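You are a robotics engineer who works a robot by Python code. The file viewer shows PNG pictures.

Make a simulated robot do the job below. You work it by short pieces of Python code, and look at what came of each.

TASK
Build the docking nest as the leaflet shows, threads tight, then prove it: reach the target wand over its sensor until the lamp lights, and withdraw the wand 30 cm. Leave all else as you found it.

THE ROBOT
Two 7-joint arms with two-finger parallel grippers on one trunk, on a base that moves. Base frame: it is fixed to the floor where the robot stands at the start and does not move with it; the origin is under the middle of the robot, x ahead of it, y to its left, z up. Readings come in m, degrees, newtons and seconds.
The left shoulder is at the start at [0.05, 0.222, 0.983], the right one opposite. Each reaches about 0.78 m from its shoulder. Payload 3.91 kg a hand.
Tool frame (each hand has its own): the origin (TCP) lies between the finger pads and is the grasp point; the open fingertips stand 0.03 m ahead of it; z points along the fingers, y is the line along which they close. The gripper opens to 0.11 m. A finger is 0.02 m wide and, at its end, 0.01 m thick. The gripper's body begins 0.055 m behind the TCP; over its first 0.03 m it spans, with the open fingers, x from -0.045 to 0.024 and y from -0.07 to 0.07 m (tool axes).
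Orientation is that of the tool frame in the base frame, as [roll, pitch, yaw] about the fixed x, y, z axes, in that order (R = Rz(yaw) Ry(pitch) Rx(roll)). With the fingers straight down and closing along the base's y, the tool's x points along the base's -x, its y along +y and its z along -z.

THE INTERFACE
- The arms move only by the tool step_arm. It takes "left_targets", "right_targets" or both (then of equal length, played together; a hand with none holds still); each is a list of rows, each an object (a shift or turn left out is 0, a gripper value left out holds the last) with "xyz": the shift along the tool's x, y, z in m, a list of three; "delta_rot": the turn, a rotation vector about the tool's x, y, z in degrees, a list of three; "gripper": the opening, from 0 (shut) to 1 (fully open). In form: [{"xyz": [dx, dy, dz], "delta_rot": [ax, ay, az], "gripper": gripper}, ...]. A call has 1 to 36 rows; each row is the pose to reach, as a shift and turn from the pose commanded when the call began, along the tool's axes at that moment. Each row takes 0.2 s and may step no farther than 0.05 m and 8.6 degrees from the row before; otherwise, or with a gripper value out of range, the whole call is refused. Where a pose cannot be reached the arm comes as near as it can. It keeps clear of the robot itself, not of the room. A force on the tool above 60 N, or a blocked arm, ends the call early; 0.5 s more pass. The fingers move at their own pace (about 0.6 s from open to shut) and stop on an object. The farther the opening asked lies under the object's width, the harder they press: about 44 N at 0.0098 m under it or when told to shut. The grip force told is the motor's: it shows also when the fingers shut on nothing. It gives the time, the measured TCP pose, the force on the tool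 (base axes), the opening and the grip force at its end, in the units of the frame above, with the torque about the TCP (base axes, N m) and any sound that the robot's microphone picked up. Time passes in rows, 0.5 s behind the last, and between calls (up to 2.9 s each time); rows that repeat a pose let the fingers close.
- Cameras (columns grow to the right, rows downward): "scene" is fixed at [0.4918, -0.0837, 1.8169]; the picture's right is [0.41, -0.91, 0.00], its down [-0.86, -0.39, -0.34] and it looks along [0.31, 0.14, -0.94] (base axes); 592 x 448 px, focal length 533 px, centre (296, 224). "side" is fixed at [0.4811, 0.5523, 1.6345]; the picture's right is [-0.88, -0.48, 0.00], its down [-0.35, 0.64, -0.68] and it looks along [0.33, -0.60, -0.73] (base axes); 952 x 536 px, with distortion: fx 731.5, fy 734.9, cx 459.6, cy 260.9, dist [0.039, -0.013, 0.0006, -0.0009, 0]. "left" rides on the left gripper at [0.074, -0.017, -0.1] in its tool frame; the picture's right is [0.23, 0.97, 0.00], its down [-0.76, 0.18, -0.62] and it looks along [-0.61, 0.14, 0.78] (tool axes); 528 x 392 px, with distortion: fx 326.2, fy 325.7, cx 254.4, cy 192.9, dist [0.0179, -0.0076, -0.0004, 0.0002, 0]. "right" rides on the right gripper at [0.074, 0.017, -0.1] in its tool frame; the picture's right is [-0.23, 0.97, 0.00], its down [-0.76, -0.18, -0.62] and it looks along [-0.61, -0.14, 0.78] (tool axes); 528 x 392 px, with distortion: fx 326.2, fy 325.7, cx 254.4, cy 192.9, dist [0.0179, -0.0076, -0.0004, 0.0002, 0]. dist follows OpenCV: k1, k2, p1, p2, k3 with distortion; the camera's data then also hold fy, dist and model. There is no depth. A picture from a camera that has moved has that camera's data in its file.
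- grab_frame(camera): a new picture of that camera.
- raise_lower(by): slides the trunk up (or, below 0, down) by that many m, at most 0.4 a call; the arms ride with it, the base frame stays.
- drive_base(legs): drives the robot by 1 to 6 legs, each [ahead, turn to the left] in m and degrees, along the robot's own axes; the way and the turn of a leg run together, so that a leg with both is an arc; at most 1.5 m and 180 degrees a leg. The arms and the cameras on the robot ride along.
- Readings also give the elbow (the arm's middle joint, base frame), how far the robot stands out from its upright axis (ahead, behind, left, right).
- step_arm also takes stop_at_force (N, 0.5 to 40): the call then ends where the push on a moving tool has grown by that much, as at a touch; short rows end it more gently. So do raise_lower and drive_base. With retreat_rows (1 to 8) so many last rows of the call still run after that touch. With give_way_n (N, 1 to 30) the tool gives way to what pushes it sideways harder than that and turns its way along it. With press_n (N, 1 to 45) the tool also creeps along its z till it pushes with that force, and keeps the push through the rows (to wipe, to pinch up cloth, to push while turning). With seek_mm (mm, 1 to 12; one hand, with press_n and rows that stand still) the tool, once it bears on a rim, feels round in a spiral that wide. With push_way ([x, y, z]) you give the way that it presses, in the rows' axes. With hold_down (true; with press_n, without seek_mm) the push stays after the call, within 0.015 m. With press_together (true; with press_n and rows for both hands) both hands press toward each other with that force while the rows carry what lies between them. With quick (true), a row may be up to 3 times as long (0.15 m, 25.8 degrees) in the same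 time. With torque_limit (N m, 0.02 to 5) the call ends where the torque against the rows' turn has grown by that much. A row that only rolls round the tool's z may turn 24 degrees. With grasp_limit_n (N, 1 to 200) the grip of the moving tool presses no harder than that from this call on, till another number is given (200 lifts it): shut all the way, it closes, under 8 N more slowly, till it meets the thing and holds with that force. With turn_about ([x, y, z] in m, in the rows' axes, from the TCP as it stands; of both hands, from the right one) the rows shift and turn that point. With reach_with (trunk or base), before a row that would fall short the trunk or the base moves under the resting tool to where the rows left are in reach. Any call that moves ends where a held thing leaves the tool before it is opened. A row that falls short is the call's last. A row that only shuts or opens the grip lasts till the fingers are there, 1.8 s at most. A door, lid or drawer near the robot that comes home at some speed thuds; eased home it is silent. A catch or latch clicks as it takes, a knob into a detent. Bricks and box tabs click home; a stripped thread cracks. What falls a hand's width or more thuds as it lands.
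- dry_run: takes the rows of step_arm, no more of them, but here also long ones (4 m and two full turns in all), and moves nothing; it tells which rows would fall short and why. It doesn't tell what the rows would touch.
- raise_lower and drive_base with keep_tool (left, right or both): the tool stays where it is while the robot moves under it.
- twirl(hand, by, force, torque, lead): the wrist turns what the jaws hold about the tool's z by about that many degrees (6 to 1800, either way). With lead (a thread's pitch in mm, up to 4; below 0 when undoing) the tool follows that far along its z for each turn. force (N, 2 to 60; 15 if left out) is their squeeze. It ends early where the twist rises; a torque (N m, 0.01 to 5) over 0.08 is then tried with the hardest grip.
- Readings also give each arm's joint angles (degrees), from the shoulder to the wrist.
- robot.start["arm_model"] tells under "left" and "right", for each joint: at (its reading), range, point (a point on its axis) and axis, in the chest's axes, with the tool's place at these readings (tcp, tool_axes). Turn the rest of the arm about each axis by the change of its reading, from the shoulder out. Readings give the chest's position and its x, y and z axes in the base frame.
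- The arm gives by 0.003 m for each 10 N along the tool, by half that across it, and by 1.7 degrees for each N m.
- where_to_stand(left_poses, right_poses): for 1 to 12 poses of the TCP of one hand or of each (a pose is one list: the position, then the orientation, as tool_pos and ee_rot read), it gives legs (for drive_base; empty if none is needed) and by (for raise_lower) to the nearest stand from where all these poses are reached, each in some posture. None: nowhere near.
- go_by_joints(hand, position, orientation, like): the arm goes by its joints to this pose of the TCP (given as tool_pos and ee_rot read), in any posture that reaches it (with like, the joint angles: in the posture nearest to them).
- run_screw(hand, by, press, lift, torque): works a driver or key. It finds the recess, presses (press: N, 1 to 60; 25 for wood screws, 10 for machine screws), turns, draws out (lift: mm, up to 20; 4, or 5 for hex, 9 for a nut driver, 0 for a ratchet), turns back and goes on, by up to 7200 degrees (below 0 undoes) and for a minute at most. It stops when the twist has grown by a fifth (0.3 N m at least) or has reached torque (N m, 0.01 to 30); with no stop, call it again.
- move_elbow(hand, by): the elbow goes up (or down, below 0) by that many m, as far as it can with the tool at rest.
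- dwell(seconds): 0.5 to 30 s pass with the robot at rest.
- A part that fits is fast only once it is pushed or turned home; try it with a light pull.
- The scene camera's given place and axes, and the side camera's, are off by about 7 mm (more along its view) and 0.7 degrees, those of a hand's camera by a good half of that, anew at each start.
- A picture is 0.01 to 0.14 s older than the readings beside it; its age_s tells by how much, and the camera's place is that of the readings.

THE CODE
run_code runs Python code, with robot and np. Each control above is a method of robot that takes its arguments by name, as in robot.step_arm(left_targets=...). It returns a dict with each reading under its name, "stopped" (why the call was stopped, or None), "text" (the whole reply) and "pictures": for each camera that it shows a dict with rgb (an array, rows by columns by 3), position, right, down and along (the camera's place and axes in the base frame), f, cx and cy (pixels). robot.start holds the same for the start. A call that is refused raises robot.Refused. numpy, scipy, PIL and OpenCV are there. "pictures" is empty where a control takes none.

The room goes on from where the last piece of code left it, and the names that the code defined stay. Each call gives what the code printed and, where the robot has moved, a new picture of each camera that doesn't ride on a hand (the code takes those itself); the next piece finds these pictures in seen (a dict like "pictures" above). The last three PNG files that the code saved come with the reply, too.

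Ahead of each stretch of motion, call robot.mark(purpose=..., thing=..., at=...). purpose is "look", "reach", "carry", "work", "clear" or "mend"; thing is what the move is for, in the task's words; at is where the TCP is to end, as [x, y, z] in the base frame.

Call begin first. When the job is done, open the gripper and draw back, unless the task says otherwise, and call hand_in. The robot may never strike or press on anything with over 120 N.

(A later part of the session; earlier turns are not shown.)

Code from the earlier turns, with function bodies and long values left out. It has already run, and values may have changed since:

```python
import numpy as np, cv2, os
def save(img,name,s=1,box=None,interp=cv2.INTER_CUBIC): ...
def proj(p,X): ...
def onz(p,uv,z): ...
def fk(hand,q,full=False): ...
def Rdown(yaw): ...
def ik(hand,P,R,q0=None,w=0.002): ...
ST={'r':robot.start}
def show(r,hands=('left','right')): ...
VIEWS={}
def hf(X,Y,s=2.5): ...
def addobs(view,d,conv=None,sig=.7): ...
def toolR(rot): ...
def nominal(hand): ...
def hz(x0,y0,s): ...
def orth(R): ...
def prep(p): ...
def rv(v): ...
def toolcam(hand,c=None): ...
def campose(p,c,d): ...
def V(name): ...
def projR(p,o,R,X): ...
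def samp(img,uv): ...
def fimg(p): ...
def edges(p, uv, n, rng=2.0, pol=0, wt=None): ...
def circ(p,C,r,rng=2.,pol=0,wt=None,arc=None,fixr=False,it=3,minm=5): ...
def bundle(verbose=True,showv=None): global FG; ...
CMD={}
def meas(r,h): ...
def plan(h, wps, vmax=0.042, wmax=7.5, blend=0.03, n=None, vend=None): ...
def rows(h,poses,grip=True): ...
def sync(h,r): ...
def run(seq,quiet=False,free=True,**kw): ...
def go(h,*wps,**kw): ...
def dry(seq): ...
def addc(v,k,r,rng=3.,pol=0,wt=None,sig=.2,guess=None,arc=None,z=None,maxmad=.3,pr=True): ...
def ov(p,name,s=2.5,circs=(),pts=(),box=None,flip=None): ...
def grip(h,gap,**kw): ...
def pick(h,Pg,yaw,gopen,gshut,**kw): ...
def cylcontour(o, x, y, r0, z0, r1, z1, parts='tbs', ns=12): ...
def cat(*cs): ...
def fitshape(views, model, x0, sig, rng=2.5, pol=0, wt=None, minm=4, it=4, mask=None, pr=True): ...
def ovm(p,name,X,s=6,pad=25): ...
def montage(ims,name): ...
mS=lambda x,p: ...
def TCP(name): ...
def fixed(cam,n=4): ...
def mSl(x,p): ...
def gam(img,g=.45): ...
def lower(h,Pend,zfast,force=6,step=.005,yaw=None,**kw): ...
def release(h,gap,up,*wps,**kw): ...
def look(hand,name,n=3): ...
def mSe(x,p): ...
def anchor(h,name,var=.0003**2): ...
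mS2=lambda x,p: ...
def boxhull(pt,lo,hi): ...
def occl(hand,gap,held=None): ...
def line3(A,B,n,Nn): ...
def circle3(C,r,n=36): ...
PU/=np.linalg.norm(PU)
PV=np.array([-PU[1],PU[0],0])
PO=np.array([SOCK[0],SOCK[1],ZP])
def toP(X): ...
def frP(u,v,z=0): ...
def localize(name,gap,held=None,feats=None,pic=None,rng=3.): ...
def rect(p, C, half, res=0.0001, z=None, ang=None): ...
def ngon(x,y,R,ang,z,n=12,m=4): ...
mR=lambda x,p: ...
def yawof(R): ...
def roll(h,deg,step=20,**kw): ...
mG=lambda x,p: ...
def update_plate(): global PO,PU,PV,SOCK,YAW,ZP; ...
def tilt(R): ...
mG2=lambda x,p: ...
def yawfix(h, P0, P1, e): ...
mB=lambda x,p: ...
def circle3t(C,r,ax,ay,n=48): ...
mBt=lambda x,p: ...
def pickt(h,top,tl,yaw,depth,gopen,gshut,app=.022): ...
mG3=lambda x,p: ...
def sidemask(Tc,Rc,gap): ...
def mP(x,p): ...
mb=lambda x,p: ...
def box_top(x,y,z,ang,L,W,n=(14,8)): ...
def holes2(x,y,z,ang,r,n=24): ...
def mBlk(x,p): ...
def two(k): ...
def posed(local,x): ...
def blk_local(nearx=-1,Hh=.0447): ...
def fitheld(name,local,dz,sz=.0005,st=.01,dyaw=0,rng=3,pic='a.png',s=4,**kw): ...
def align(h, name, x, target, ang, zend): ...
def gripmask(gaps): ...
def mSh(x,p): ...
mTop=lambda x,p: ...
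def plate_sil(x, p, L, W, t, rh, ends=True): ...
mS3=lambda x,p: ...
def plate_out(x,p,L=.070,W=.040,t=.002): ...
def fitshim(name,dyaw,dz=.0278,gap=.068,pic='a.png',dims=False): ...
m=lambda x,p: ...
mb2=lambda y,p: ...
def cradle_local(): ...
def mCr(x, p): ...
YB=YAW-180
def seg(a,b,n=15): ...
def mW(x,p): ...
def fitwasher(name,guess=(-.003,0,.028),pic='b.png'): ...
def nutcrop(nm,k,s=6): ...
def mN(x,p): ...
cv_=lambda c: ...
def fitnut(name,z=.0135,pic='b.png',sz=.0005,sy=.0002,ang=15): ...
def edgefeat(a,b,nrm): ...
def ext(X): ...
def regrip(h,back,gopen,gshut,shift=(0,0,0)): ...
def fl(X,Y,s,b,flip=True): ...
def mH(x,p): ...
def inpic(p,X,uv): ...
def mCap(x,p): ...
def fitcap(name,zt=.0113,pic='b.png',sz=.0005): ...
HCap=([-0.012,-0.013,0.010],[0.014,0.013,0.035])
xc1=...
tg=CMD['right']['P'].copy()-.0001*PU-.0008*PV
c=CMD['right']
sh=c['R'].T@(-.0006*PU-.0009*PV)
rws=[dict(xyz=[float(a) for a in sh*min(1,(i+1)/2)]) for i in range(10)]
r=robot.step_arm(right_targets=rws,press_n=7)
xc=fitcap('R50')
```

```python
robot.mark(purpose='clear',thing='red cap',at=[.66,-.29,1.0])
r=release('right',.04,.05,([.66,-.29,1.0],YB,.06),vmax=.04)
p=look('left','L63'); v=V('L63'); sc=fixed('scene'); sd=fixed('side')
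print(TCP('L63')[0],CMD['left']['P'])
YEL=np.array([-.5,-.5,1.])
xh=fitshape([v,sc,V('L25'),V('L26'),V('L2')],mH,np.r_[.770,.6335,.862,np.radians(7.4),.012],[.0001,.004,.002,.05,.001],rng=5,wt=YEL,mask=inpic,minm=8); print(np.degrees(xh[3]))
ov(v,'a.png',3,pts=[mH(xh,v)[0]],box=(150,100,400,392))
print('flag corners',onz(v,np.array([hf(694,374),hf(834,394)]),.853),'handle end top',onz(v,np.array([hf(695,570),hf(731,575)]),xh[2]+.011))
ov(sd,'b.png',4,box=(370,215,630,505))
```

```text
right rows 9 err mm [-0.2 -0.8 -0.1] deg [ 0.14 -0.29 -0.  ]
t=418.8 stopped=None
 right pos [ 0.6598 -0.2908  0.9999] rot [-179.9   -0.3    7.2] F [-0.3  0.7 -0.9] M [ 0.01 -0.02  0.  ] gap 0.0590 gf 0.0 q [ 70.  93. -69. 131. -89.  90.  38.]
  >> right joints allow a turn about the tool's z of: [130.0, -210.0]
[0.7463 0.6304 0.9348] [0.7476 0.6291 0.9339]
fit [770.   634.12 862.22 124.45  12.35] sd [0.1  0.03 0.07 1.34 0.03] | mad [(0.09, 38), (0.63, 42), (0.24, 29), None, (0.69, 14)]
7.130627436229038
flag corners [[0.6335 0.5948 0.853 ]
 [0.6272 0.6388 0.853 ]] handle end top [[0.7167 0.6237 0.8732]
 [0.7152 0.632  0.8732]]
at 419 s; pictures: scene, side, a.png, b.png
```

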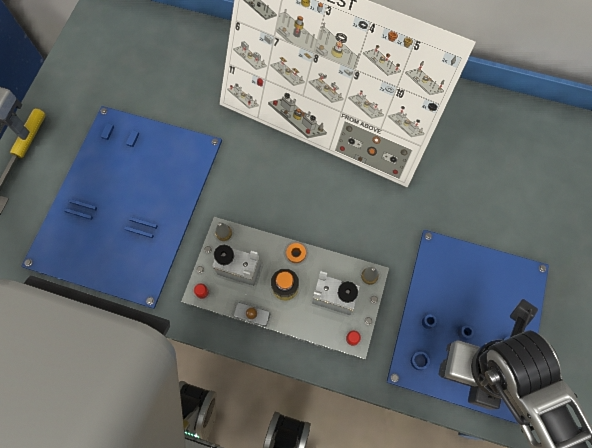

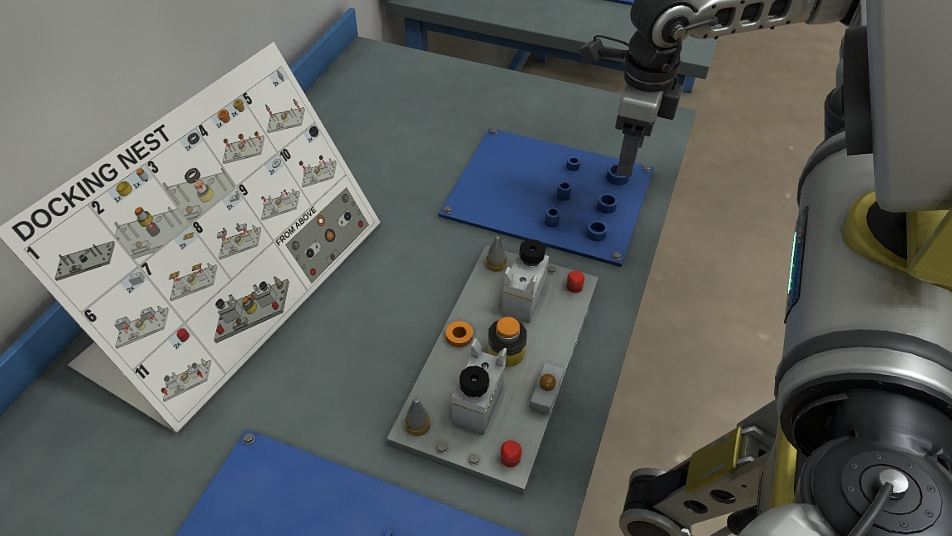

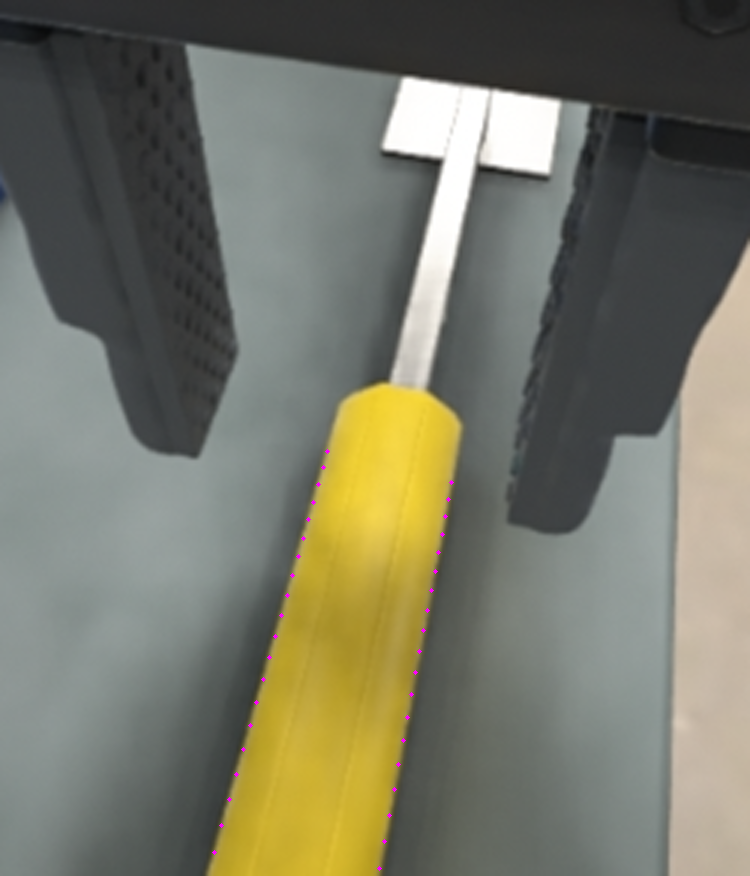

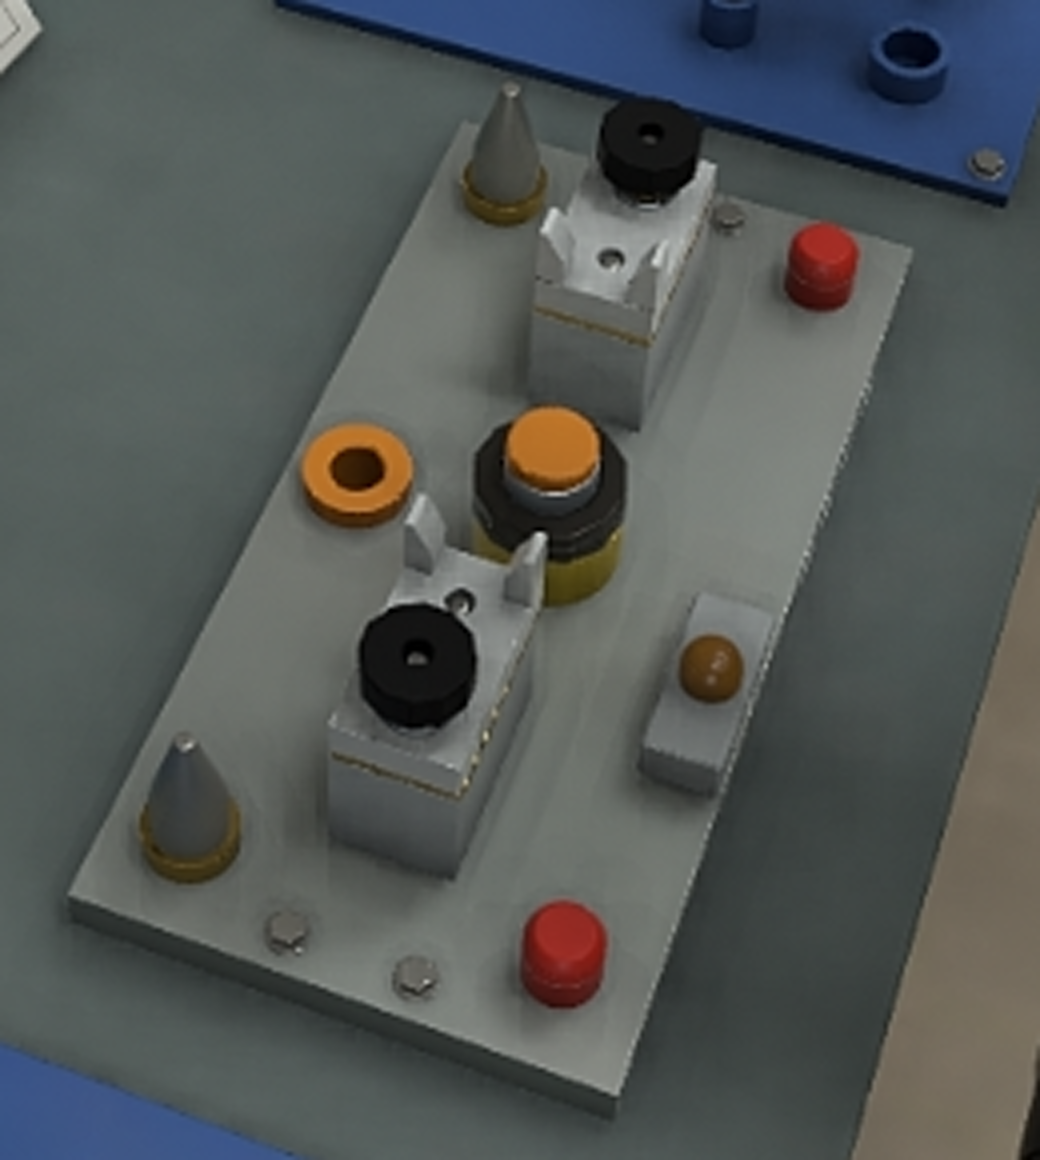

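```python
LAMP0={'side':sd['rgb'].copy(),'scene':sc['rgb'].copy()}
Pg=np.array([.742,.6307,.8838]); yW=187.2
robot.mark(purpose='reach',thing='target wand',at=[float(a) for a in Pg])
T=TCP('L63')[0]; CMD['left']['P']=(CMD['left']['P']+T)/2
r=pick('left',Pg,yW,.043,.012)
p=look('left','L64'); v=V('L64'); T,Rr=TCP('L64'); save(p['rgb'][::-1,::-1].copy(),'a.png',2.5)
FL=np.array([.609,.6135,.850]); FLh=Rr.T@(FL-T); WT,WR=T.copy(),Rr.copy(); WP=np.array(r['left_tool_pos']); print(T,FLh)
```

```text
left rows 6 err mm [ 0.8 -0.1 -0.7] deg [ 0.12 -0.19 -0.4 ]
t=420.6 stopped=None
 left pos [0.7428 0.6306 0.8831] rot [-179.9   -0.2    6.8] F [ 0.4 -0.4  0.2] M [ 0.   -0.05  0.  ] gap 0.0235 gf 44.1 q [ 73.  57. -84.  43. -91.  78. -14.]
  >> left joints allow a turn about the tool's z of: [150.0, -180.0]
[0.7422 0.6308 0.883 ] [-0.1345  0.0013  0.0325]
at 421 s; pictures: scene, side, a.png
```

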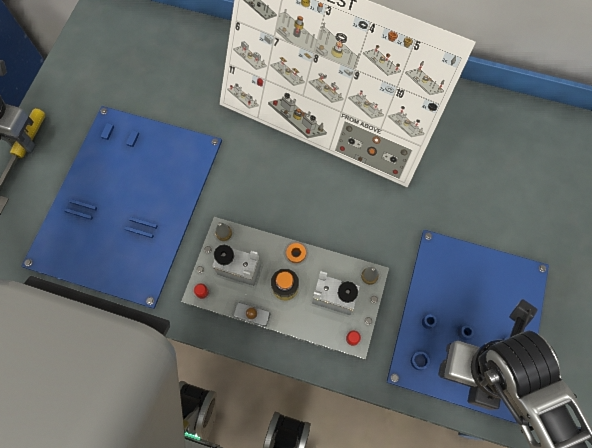

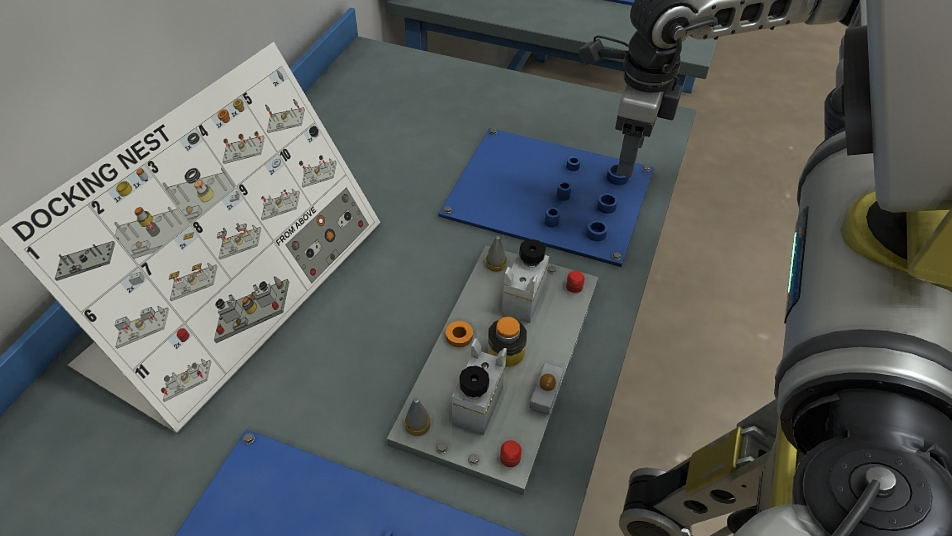

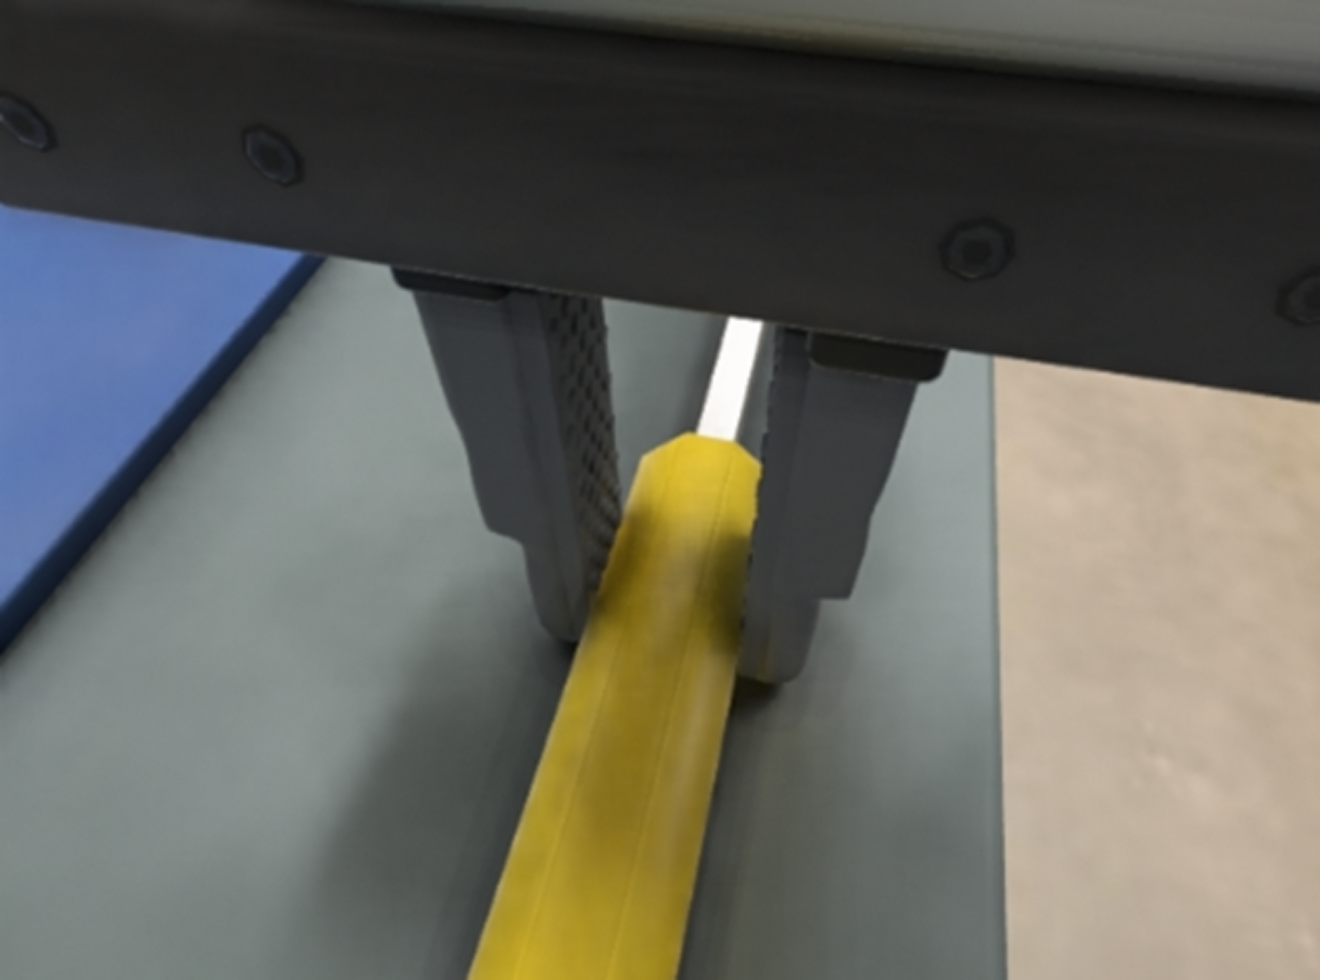

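```python
tg=frP(.1345,0); P0=CMD['left']['P'].copy()
robot.mark(purpose='carry',thing='target wand',at=[float(tg[0]),float(tg[1]),.965])
pl=plan('left',[(P0+[0,0,.04],yW),([.785,.36,1.005],),([.812,.16,1.015],),([tg[0],tg[1]+.012,1.01],),([tg[0],tg[1],.99],),([tg[0],tg[1],.9655],)],vmax=.038); print(len(pl)); dry({'left':pl})
```

```text
20
every row is in reach
at 421 s; pictures: scene, side
```

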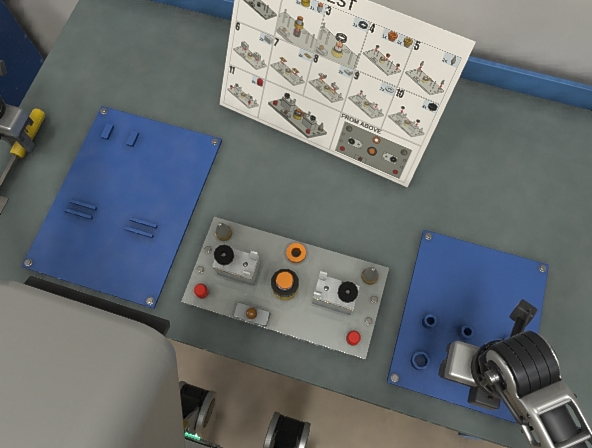

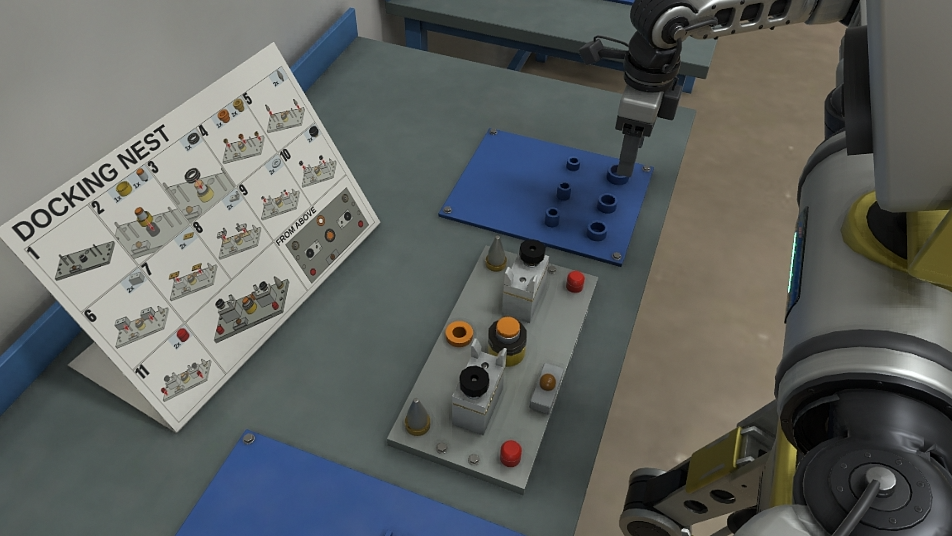

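```python
r=go('left',(P0+[0,0,.04],yW),([.775,.43,1.0],),([.795,.27,1.015],),vmax=.038)
p=look('left','L65'); a=VIEWS['L64']['rgb'][::-1,::-1][110:392,180:330]; b=p['rgb'][::-1,::-1][110:392,180:330]
montage([cv2.resize(np.ascontiguousarray(i),None,fx=3,fy=3,interpolation=cv2.INTER_CUBIC) for i in (a,b)],'a.png')
T,Rr=TCP('L65'); sd=fixed('side'); sc=fixed('scene')
def flagX(T,Rr,h=FLh): return np.array([T+Rr@(h+[a*.022,b*.022,-.003]) for a,b in ((1,1),(1,-1),(-1,-1),(-1,1))])
montage([ovm(sd,None,flagX(T,Rr),5,pad=30) if 0<proj(sd,flagX(T,Rr))[:,1].min()<500 else np.zeros((5,5,3),np.uint8),ovm(sc,None,flagX(T,Rr),6,pad=30)],'b.png')
```

```text
left rows 14 err mm [ 1.   0.7 -1.2] deg [ 0.24 -0.27  0.3 ]
t=423.9 stopped=None
 left pos [0.796  0.2707 1.0138] rot [-179.8   -0.3    7.5] F [ 0.1  0.8 -2. ] M [-0.02  0.   -0.02] gap 0.0235 gf 43.5 q [ 87.  37. -82.  87. -93.  96.  50.]
  >> left joints allow a turn about the tool's z of: [220.0, -120.0]
at 424 s; pictures: scene, side, a.png, b.png
```

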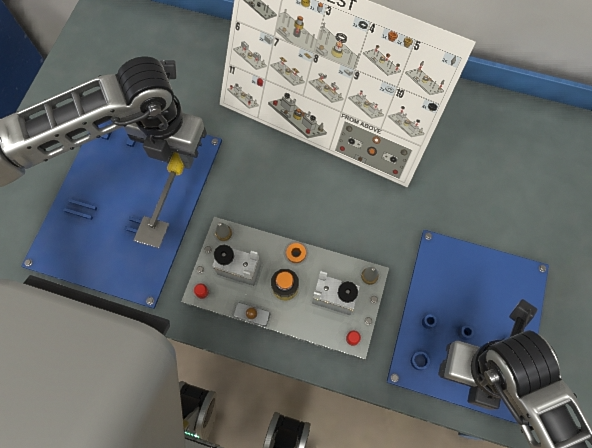

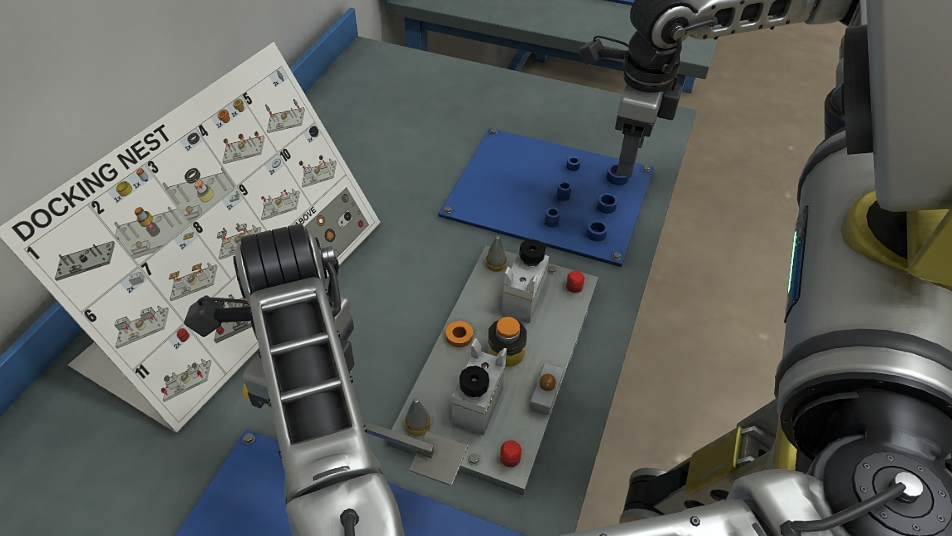

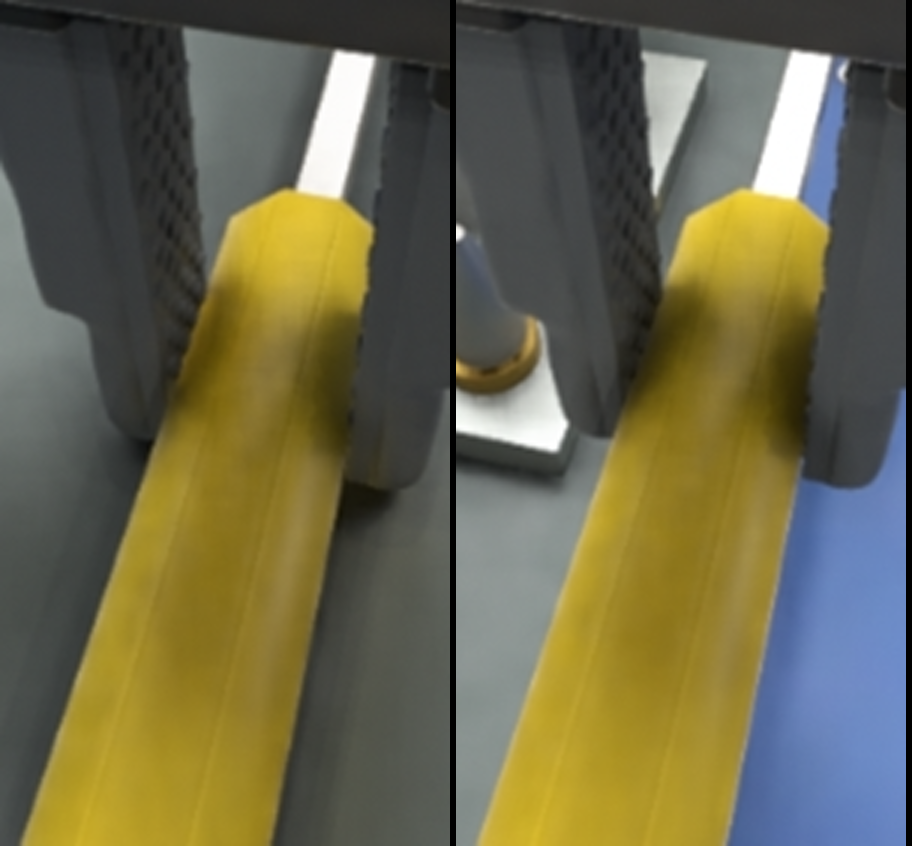

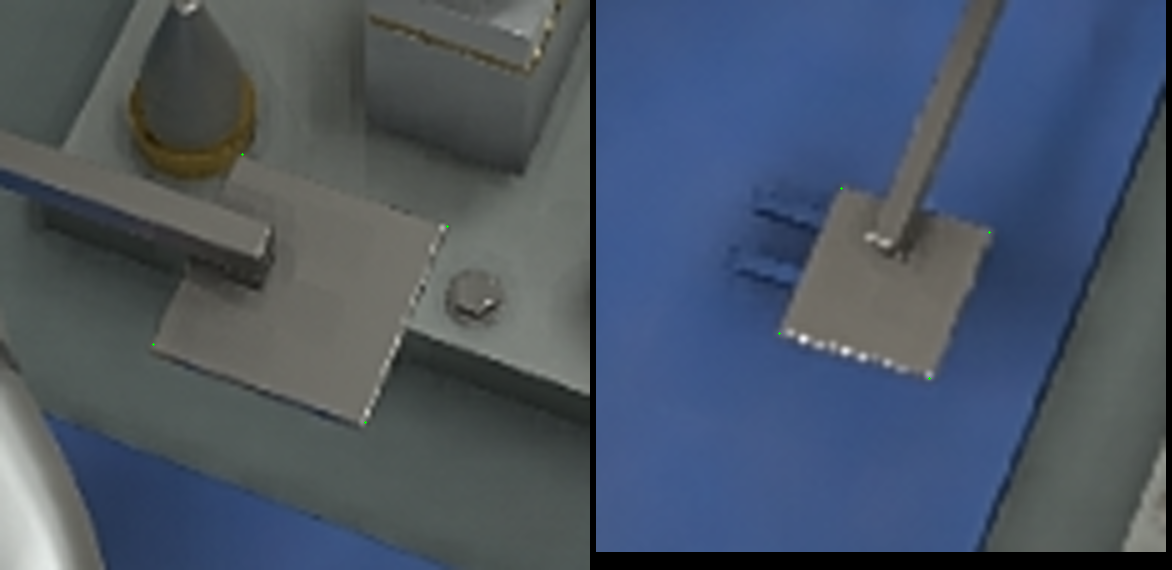

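```python
tg=PO-Rdown(yW)@FLh; tg[2]=.9177+FLh[2]+.012
robot.mark(purpose='work',thing='target wand',at=[float(tg[0]),float(tg[1]),float(tg[2]-.007)])
r=go('left',([.812,.16,1.013],yW),([tg[0],tg[1]+.012,1.008],),([tg[0],tg[1],.988],),(tg,),vmax=.032)
def lampcheck(nm):
    p=look('left',nm); T,Rr=TCP(nm); sd=fixed('side'); sc=fixed('scene'); F=T+Rr@FLh
    print('flag underside: plate mm',np.round(toP(F)*1e3,1),'gap to face mm',round((F[2]-.9177)*1e3,1))
    for k,q in (('side',sd),('scene',sc)):
        uv=np.round(proj(q,[.622,.059,.888])[0]).astype(int); s=np.s_[uv[1]-2:uv[1]+3,uv[0]-2:uv[0]+3]
        print(k,uv,'lamp before',np.round(LAMP0[k][s].mean((0,1))),'now',np.round(q['rgb'][s].mean((0,1))))
    montage([ov(sd,None,4,pts=[flagX(T,Rr)],box=(440,270,600,430)),ov(sc,None,6,pts=[flagX(T,Rr)],box=(225,230,335,336))],'a.png')
lampcheck('L66')
```

```text
left rows 11 err mm [-0.6 -0.3  0.7] deg [ 0.22 -0.17  0.3 ]
t=426.4 stopped=None
 left pos [0.8265 0.0454 0.9629] rot [-179.8   -0.2    7.5] F [-0.5  1.  -2.1] M [-0.01  0.   -0.01] gap 0.0235 gf 43.8 q [ 84.  -1. -86.  60. -98.  90.  61.]
  >> left joints allow a turn about the tool's z of: [230.0, -110.0]
flag underside: plate mm [-0.1 -1.5 63.7] gap to face mm 11.9
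side [548 382] lamp before [94. 69. 42.] now [42. 36. 33.]
scene [251 313] lamp before [111.  80.  48.] now [255. 255. 243.]
at 426 s; pictures: scene, side, a.png
```

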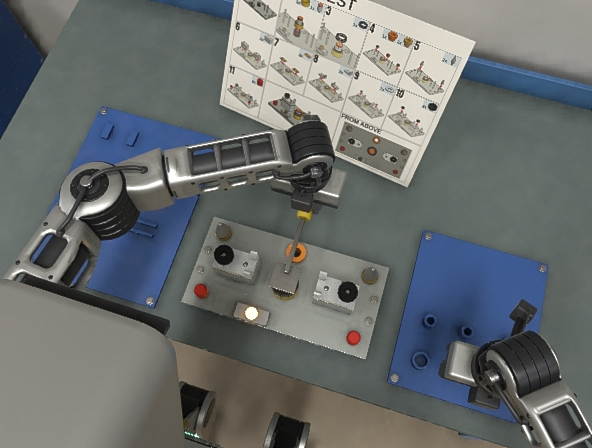

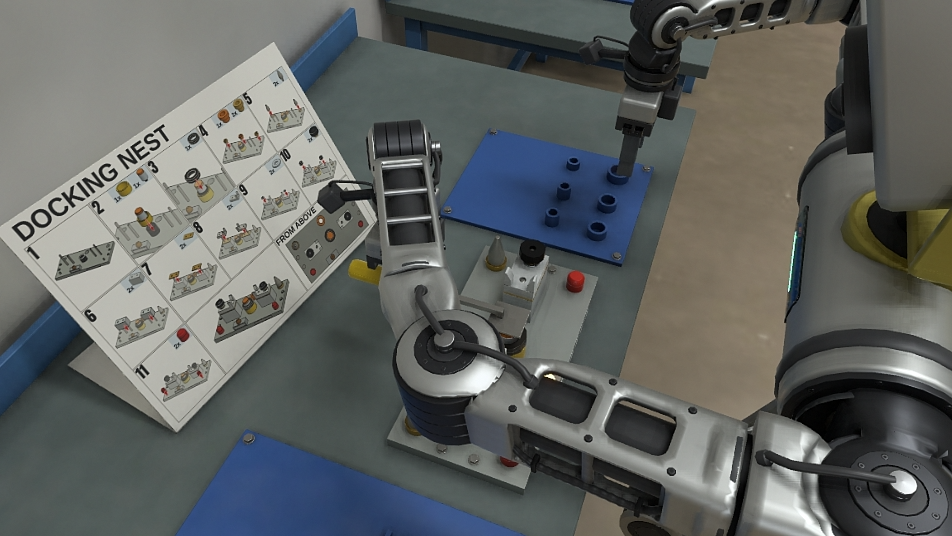

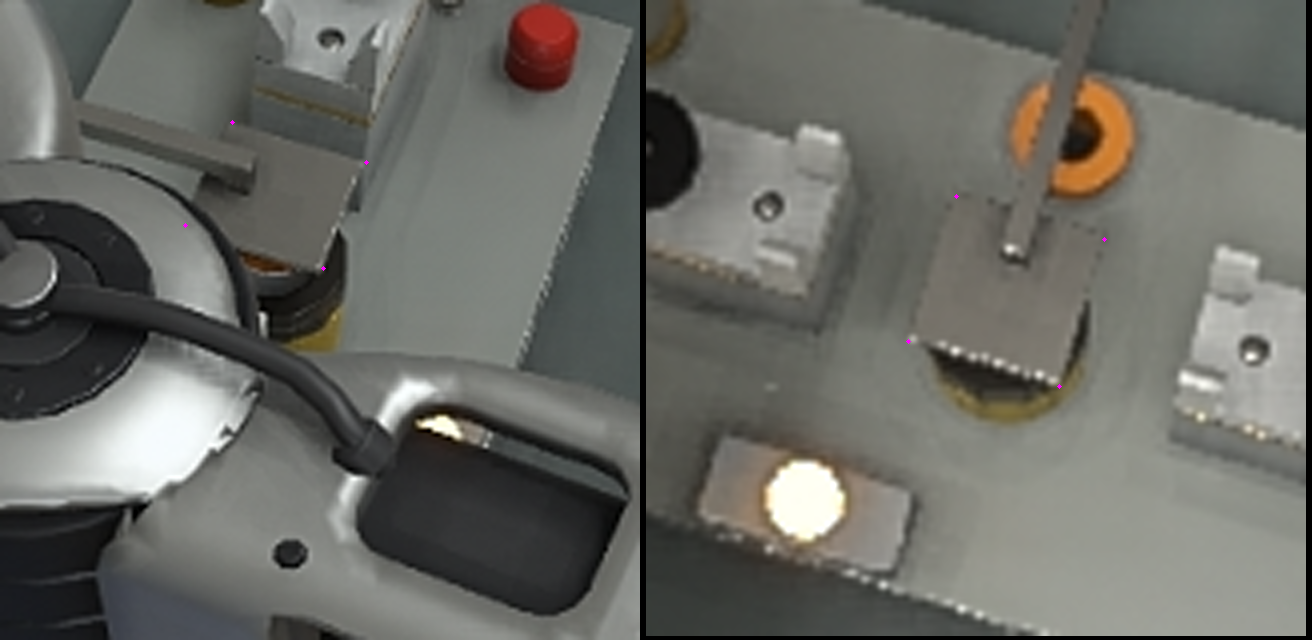

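```python
r=robot.dwell(seconds=1.0); ST['r']=r
sc=fixed('scene',1); print('lamp',np.round(sc['rgb'][311:316,249:254].mean((0,1))))
e=np.array([.783,.375,1.005]); P1=CMD['left']['P'].copy()
robot.mark(purpose='carry',thing='target wand',at=[float(a) for a in e])
r=go('left',([P1[0],P1[1],.992],yW),([P1[0],P1[1]+.014,1.01],),([.812,.16,1.015],),(e,),vmax=.036)
lampcheck('L67'); T,Rr=TCP('L67'); print('nearest flag corner to sensor face, m',np.linalg.norm(flagX(T,Rr)-np.r_[PO[:2],.9177],axis=1).min())
```

```text
lamp [255. 255. 243.]
left rows 13 err mm [ 2.1  0.8 -0.4] deg [-0.04  0.3  -0.4 ]
t=430.4 stopped=None
 left pos [0.7851 0.3758 1.0046] rot [180.    0.3   6.8] F [ 0.2  0.5 -1.6] M [0.   0.03 0.  ] gap 0.0235 gf 44.5 q [ 85.  50. -81.  85. -93.  96.  35.]
  >> left joints allow a turn about the tool's z of: [200.0, -130.0]
flag underside: plate mm [ -0.7 333.3 107.1] gap to face mm 55.3
side [548 382] lamp before [94. 69. 42.] now [94. 69. 41.]
scene [251 313] lamp before [111.  80.  48.] now [112.  81.  48.]
nearest flag corner to sensor face, m 0.3172782923388151
at 430 s; pictures: scene, side, a.png
```

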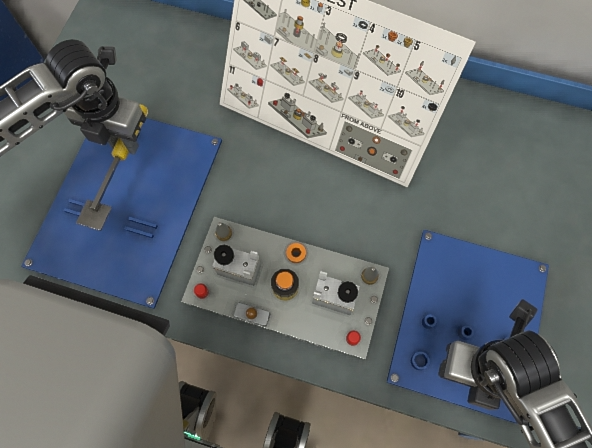

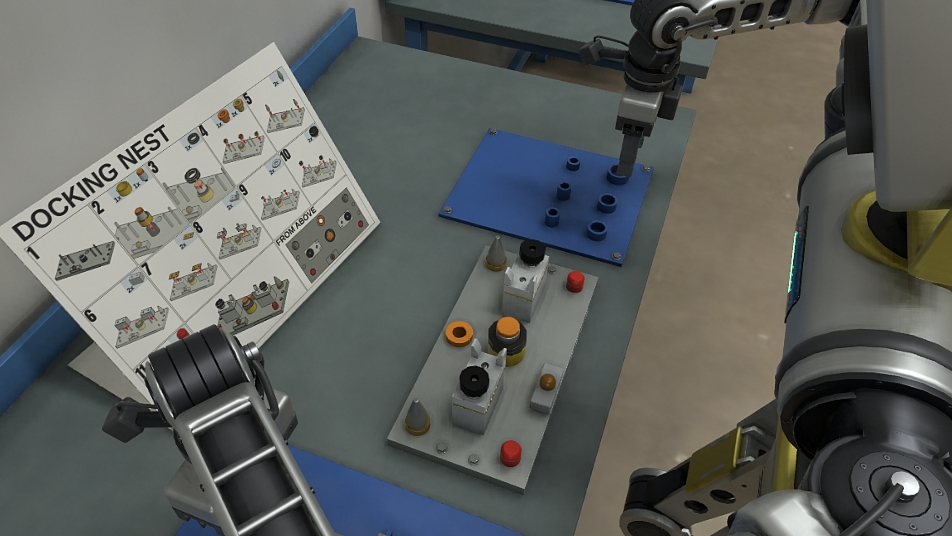

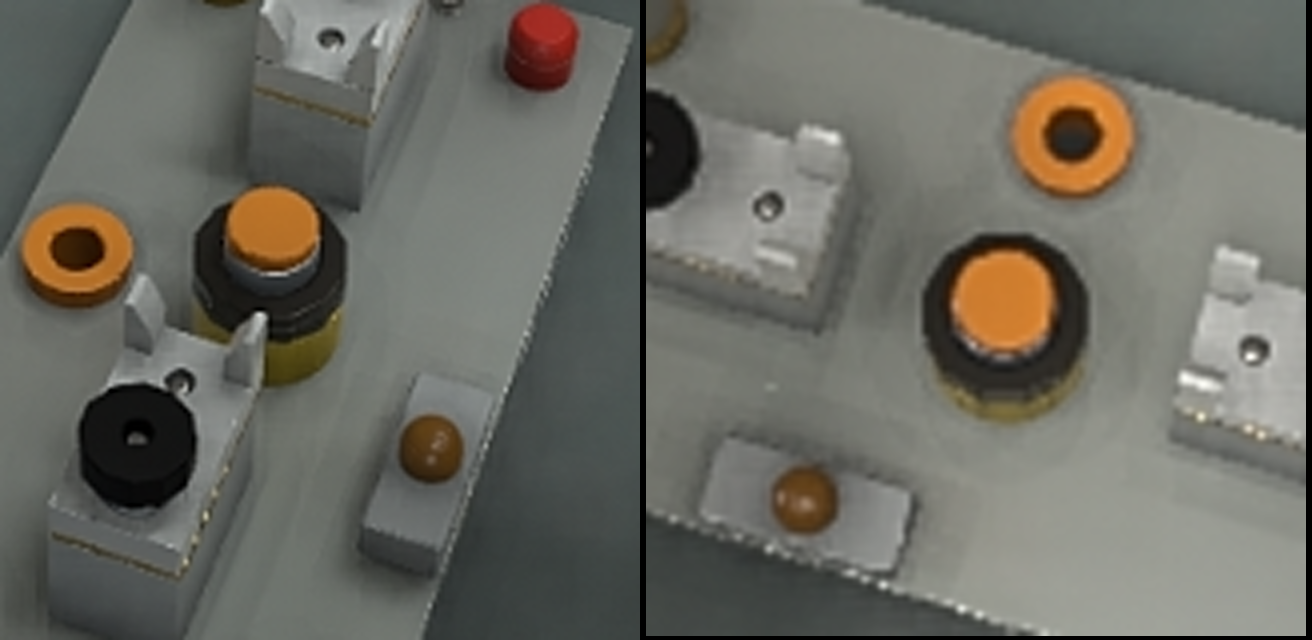

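```python
robot.mark(purpose='carry',thing='target wand',at=[float(a) for a in WP])
r=go('left',([.75,.59,.95],yW),([WP[0]-.001,WP[1],.92],),([WP[0]-.001,WP[1],.892],),vmax=.036)
r=lower('left',[WP[0]-.0005,WP[1],.879],1.1,force=3,step=.003,yaw=187.1)
p=look('left','L68'); save(p['rgb'][::-1,::-1].copy(),'a.png',2)
```

```text
left rows 11 err mm [ 0.2  0.4 -1.4] deg [0.  0.  0.2]
t=432.9 stopped=None
 left pos [0.742  0.631  0.8906] rot [180.    0.    7.4] F [ 0.2 -1.3 -1.3] M [-0.01  0.   -0.02] gap 0.0235 gf 43.4 q [ 73.  57. -82.  44. -92.  79. -13.]
  >> left joints allow a turn about the tool's z of: [150.0, -180.0]
left rows 5 err mm [1.9 0.3 5.1] deg [ 0.02 -0.2  -0.2 ]
t=434.5 stopped=stopped in row 5 (left hand): the force on the tool changed by as much as was asked; the commanded pose now lies on the row's line, as far along as the tool got
 left pos [0.7442 0.6309 0.8841] rot [-180.    -0.2    6.9] F [-0.7 -0.6  1.7] M [ 0.03 -0.08  0.01] gap 0.0235 gf 43.8 q [ 72.  56. -82.  43. -92.  78. -14.]
  >> left joints allow a turn about the tool's z of: [150.0, -180.0] | stopped in row 5 (left hand): the force on the tool changed by as much as was asked; the commanded pose now lies on the row's line, as far along as the tool got
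at 434 s; pictures: scene, side, a.png
```

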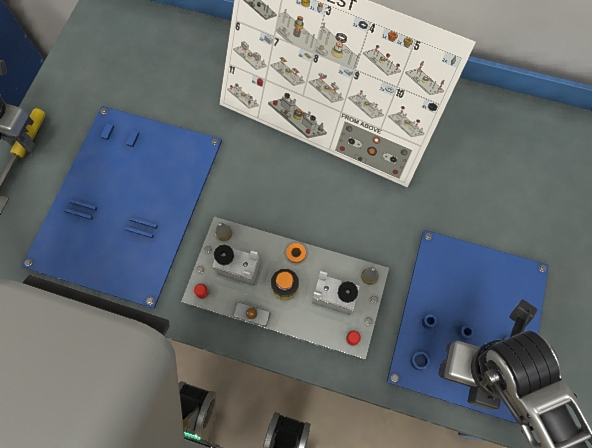

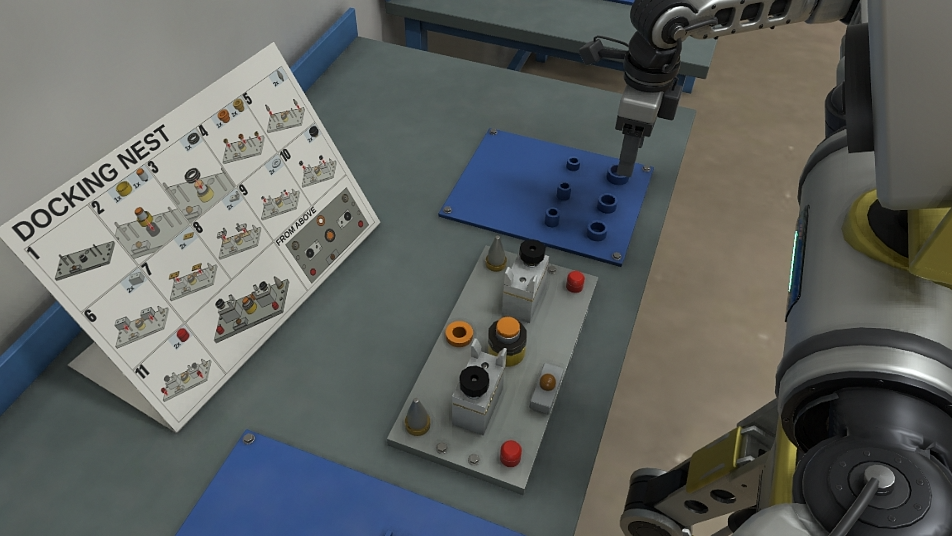

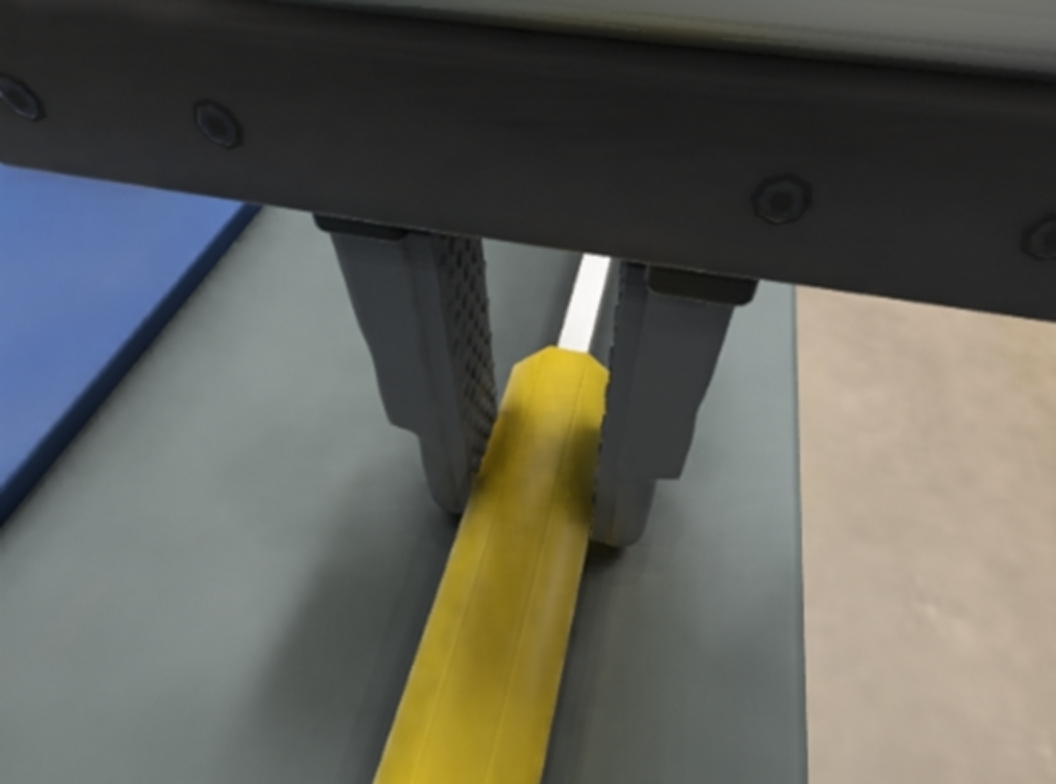

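```python
robot.mark(purpose='clear',thing='target wand',at=[.70,.58,1.02])
r=release('left',.045,.06,([.70,.58,1.02],yW,.06),vmax=.036)
sd=fixed('side',6); sc=fixed('scene',6); p=look('left','L69')
ov(sd,'a.png',4,box=(370,215,630,505))
montage([ov(sc,None,4,box=(170,200,400,370)),ov(sc,None,7,box=(325,115,425,195))],'b.png')
montage([ov(sd,None,5,box=(200,180,385,350)),cv2.resize(np.ascontiguousarray(p['rgb'][::-1,::-1]),None,fx=1.3,fy=1.3)],'c.png')
```

```text
left rows 8 err mm [ 1.4 -1.1 -0.6] deg [0.2  0.03 0.1 ]
t=436.8 stopped=None
 left pos [0.7014 0.5789 1.0194] rot [-179.8    0.     7.3] F [0.  0.5 0.3] M [0.02 0.01 0.03] gap 0.0592 gf 0.2 q [ 85.  73. -78.  77. -93.  96.   4.]
  >> left joints allow a turn about the tool's z of: [170.0, -160.0]
at 437 s; pictures: scene, side, a.png, b.png, c.png
```

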